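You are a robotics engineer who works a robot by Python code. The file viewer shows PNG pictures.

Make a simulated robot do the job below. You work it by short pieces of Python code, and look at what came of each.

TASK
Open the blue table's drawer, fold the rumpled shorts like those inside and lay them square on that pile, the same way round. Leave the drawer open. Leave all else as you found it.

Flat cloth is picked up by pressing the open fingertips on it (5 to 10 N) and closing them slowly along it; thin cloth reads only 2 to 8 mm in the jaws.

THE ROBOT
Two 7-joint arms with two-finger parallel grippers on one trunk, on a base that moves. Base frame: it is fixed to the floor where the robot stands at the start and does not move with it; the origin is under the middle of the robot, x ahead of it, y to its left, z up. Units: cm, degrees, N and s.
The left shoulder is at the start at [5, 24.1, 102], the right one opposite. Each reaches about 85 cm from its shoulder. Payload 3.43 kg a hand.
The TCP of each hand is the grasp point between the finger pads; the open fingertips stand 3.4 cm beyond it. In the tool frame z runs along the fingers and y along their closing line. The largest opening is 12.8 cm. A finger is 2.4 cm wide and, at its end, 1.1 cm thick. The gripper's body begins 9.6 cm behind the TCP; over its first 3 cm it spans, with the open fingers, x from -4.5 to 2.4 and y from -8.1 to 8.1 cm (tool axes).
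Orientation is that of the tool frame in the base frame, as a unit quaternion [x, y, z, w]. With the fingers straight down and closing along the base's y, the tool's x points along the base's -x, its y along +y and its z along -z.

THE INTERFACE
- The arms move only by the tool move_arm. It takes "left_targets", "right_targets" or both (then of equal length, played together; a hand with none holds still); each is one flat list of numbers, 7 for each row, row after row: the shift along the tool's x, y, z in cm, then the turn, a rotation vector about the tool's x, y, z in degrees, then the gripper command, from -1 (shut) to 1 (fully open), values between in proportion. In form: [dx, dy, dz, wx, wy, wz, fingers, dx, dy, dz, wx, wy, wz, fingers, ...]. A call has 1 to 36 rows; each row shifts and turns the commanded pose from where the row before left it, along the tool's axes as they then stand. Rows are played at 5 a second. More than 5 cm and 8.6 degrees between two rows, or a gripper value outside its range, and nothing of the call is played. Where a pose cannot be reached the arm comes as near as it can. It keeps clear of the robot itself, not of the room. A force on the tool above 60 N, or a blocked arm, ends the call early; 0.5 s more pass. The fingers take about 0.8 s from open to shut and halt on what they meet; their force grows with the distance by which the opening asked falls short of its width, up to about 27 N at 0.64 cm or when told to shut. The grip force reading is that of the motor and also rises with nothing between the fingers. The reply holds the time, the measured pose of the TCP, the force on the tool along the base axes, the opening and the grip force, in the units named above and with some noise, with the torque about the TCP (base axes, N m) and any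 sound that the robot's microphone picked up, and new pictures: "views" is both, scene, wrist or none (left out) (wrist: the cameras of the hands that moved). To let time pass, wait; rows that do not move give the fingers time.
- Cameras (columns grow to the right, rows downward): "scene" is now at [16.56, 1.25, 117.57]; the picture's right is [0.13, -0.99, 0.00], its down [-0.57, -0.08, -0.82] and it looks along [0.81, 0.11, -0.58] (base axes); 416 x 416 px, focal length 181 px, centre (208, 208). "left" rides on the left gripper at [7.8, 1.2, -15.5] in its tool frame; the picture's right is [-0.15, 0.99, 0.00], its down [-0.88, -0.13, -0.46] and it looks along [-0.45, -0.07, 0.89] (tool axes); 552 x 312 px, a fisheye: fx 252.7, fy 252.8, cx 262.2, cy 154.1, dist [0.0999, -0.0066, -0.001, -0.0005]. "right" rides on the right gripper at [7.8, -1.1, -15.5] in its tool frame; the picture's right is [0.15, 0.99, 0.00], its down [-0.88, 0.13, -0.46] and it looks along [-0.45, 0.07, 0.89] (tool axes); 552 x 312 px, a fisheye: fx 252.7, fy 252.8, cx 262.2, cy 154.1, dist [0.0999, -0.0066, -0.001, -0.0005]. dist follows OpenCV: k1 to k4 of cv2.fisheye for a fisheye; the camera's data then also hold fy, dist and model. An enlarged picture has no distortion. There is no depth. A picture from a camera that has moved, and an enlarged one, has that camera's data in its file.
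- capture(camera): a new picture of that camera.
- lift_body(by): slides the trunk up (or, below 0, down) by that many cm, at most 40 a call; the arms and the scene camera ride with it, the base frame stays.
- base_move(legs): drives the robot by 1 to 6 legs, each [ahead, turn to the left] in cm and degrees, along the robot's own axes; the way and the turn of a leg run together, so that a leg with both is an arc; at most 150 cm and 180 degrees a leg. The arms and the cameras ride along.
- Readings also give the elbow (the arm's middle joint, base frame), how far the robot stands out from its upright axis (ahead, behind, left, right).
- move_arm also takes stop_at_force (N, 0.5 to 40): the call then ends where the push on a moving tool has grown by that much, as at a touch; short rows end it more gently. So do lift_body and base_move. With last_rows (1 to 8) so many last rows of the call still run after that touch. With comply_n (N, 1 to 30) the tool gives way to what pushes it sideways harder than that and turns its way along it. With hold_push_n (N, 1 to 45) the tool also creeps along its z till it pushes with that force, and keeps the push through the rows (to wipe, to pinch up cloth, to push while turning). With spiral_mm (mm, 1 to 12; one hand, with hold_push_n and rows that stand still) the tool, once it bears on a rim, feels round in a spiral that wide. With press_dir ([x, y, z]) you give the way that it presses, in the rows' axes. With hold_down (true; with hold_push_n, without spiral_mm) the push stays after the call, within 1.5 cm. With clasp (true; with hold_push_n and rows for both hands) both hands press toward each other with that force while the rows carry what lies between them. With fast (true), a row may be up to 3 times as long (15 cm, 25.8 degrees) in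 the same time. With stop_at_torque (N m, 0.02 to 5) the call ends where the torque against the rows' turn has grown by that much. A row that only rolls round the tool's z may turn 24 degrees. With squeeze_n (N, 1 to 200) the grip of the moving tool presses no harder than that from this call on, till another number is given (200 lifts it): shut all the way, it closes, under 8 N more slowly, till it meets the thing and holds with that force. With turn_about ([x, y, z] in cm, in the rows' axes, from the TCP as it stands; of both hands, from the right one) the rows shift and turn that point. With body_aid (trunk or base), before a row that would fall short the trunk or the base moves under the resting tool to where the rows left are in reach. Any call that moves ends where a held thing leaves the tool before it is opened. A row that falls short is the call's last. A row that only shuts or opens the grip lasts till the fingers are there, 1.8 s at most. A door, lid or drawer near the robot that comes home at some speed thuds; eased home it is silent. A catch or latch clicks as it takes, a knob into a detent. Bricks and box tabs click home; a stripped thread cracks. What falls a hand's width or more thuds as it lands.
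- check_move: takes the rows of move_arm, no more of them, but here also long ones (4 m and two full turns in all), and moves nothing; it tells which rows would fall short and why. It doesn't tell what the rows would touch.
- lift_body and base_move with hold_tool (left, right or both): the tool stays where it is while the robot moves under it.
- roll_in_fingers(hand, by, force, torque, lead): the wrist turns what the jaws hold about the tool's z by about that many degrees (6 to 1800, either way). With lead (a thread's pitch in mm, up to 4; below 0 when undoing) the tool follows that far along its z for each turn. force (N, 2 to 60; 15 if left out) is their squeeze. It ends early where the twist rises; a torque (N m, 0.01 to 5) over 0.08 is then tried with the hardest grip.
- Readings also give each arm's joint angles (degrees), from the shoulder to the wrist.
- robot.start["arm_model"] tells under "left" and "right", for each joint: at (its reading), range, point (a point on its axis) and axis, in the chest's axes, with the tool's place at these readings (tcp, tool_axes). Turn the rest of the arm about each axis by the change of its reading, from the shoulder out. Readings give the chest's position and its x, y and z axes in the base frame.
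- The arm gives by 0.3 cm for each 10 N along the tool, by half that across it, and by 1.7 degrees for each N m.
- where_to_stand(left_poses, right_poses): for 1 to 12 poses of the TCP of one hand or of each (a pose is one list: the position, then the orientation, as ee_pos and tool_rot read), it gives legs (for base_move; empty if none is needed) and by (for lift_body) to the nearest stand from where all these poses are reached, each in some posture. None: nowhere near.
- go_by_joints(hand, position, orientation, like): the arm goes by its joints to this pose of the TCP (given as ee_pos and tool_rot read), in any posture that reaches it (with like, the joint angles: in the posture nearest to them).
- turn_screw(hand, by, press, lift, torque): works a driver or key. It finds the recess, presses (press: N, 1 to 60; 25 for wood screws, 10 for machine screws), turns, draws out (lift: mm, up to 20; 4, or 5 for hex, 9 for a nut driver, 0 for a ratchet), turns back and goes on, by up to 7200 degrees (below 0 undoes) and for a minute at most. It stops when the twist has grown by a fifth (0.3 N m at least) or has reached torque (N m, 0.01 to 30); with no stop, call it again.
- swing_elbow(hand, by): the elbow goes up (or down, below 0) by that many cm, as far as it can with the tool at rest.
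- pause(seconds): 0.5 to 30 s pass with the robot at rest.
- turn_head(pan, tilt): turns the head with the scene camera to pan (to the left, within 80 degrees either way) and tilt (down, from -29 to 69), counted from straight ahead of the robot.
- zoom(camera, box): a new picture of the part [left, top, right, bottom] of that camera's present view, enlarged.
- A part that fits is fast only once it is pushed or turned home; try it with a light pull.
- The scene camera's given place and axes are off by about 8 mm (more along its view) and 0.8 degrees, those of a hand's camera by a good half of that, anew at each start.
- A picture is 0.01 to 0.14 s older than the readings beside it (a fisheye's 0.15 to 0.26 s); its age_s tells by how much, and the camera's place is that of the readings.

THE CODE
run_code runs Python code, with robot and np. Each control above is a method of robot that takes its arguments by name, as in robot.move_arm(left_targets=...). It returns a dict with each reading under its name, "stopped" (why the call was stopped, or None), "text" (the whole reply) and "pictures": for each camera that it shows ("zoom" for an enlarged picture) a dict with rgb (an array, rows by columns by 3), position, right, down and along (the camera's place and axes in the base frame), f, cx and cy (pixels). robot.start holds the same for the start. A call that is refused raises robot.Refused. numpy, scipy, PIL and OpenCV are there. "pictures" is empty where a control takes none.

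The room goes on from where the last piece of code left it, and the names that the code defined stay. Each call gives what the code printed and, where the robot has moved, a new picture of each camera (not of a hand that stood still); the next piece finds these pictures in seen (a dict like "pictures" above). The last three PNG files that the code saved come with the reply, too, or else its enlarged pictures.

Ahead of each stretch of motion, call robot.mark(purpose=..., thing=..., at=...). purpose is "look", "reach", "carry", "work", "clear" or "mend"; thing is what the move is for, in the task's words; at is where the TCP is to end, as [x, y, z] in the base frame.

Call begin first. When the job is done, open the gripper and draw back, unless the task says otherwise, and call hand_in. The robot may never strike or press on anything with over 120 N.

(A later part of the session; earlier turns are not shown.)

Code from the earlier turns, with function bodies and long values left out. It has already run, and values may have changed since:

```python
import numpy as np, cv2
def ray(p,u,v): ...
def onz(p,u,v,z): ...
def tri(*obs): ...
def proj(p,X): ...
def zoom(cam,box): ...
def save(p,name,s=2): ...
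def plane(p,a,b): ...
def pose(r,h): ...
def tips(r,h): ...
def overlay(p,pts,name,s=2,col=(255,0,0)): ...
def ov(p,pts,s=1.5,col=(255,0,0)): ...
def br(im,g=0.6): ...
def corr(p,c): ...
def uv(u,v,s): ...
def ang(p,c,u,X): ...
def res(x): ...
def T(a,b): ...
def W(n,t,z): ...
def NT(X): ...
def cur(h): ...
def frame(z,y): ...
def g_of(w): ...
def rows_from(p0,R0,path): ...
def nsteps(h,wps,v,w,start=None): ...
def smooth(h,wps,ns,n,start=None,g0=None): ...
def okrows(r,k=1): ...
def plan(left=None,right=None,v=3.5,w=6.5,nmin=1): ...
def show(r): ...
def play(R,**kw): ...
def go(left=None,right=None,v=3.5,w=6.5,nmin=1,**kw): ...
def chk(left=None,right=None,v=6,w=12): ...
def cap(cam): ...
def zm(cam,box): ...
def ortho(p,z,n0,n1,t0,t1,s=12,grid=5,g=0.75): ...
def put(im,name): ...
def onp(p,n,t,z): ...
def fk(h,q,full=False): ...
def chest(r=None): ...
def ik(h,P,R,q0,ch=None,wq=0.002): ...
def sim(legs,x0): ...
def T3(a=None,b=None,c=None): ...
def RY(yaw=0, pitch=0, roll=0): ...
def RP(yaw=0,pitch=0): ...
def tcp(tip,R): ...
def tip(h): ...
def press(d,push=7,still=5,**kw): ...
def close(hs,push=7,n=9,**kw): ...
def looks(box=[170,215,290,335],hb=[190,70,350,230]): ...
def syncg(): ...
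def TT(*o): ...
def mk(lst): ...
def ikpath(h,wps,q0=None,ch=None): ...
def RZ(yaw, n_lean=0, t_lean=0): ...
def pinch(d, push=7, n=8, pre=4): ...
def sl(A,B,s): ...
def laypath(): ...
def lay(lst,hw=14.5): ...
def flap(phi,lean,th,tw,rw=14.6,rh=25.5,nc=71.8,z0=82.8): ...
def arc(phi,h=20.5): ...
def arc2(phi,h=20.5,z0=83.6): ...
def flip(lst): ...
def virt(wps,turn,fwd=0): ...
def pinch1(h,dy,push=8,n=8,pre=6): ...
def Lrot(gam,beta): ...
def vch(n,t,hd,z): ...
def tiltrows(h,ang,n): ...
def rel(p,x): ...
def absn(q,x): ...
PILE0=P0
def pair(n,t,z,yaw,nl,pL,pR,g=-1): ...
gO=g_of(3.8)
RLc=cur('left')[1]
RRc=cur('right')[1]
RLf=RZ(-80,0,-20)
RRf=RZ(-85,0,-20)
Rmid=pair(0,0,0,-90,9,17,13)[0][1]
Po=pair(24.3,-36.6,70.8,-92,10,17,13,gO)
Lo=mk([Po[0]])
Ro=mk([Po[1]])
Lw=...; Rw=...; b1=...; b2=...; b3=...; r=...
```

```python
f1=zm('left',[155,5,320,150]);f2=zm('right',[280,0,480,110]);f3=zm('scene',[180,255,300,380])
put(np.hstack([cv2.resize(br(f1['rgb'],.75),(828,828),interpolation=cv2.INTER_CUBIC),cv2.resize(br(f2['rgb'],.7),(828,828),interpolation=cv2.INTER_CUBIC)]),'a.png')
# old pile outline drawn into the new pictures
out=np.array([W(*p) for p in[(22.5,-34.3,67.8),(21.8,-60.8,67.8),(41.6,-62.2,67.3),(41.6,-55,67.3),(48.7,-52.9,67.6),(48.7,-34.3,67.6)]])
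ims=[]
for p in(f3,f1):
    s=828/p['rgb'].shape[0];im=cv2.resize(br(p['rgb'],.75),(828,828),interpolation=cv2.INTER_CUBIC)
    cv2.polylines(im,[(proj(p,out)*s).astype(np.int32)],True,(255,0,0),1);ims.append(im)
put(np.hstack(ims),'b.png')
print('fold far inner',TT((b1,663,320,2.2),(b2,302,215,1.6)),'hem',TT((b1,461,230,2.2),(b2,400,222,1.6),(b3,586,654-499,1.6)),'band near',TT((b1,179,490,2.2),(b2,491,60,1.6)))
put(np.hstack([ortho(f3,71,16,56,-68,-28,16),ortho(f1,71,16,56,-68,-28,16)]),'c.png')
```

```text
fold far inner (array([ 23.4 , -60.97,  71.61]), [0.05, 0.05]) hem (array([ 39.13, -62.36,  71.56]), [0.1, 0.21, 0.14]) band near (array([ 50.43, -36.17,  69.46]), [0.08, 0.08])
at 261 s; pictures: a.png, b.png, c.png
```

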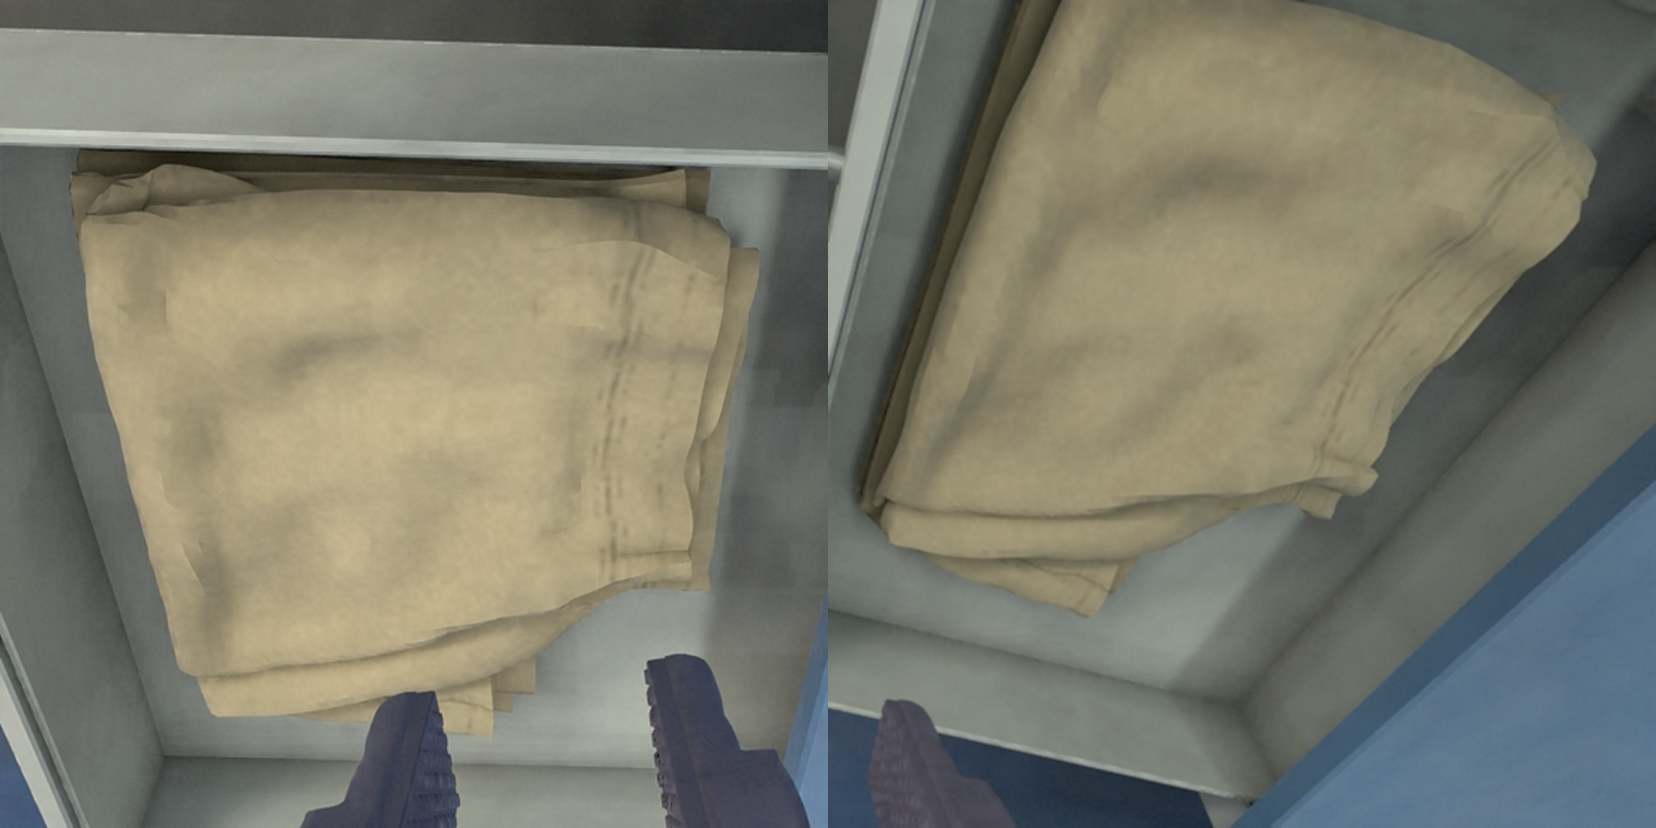

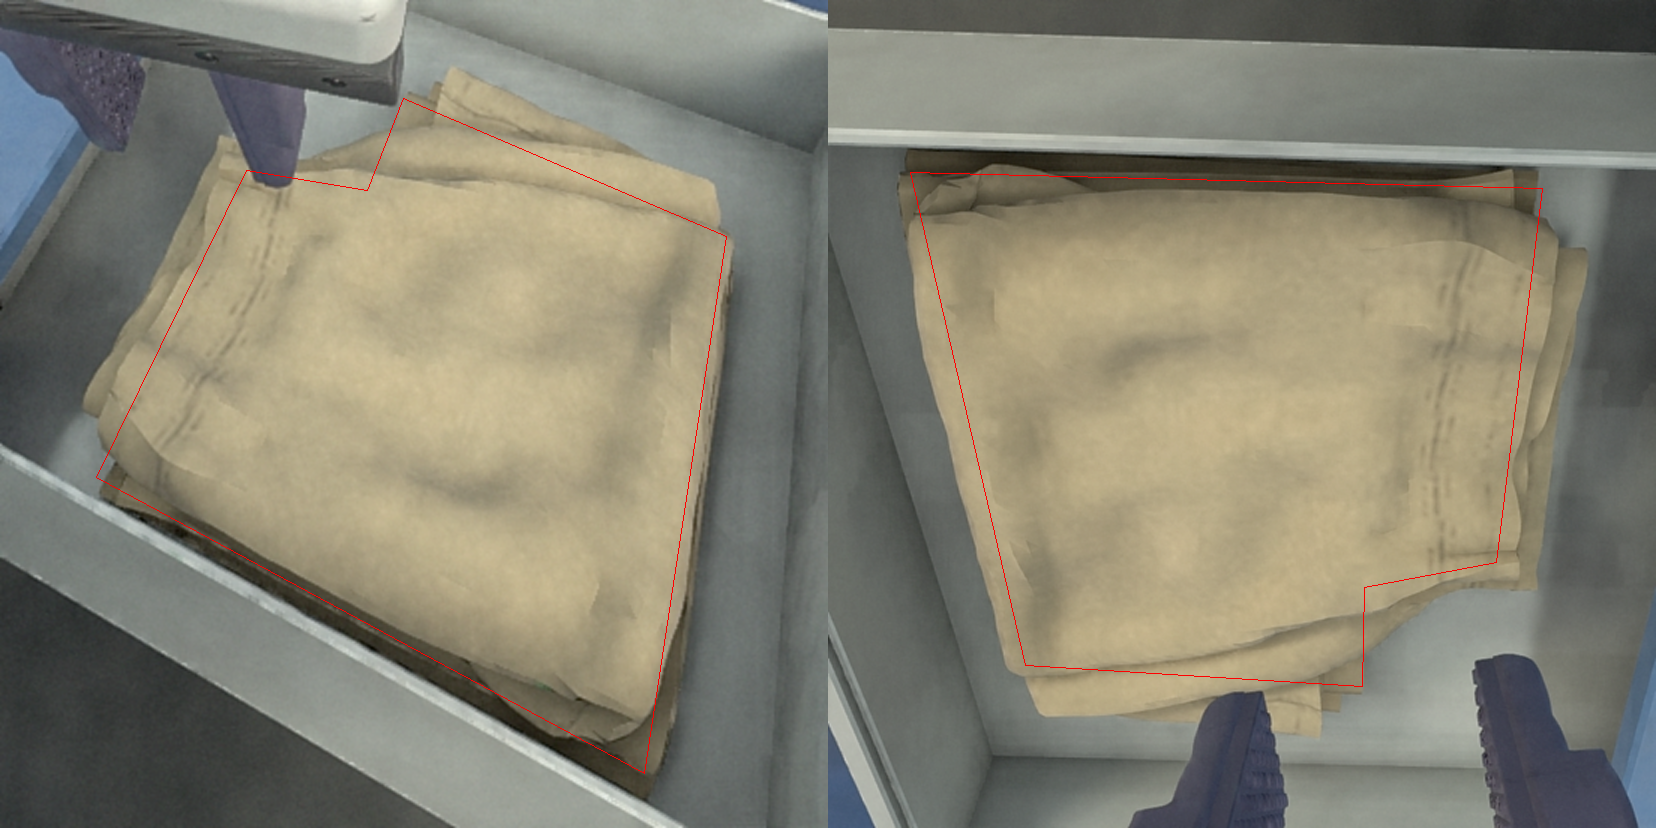

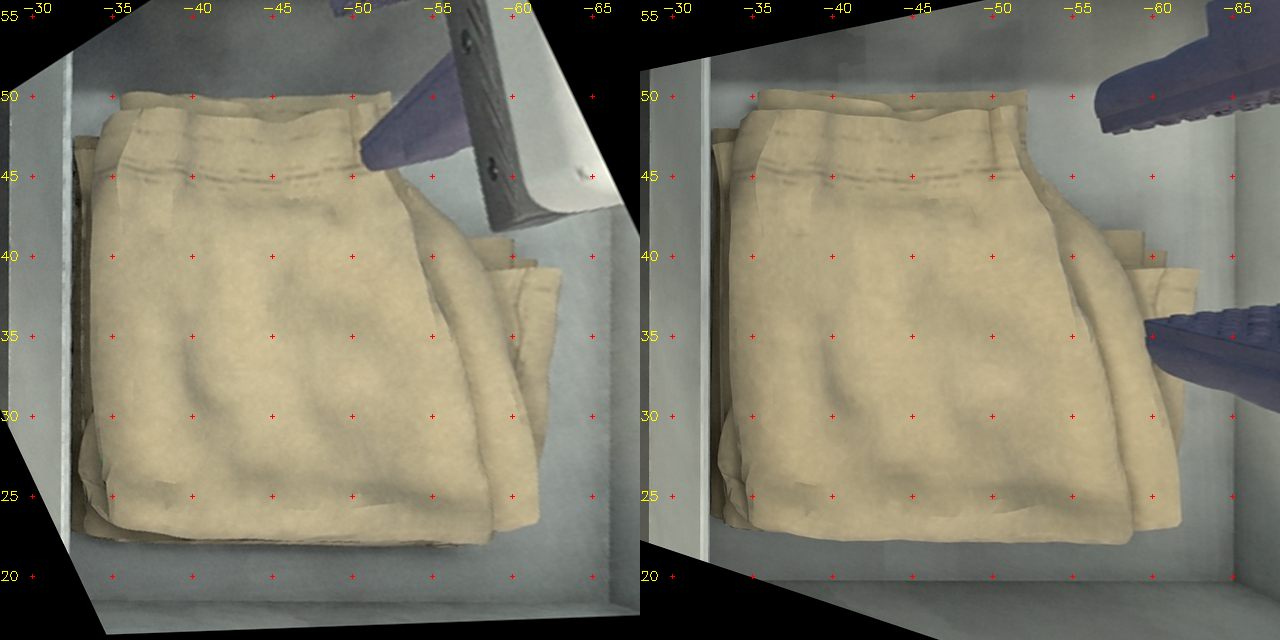

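Request:
hand_in()

```text
Handed in.
```

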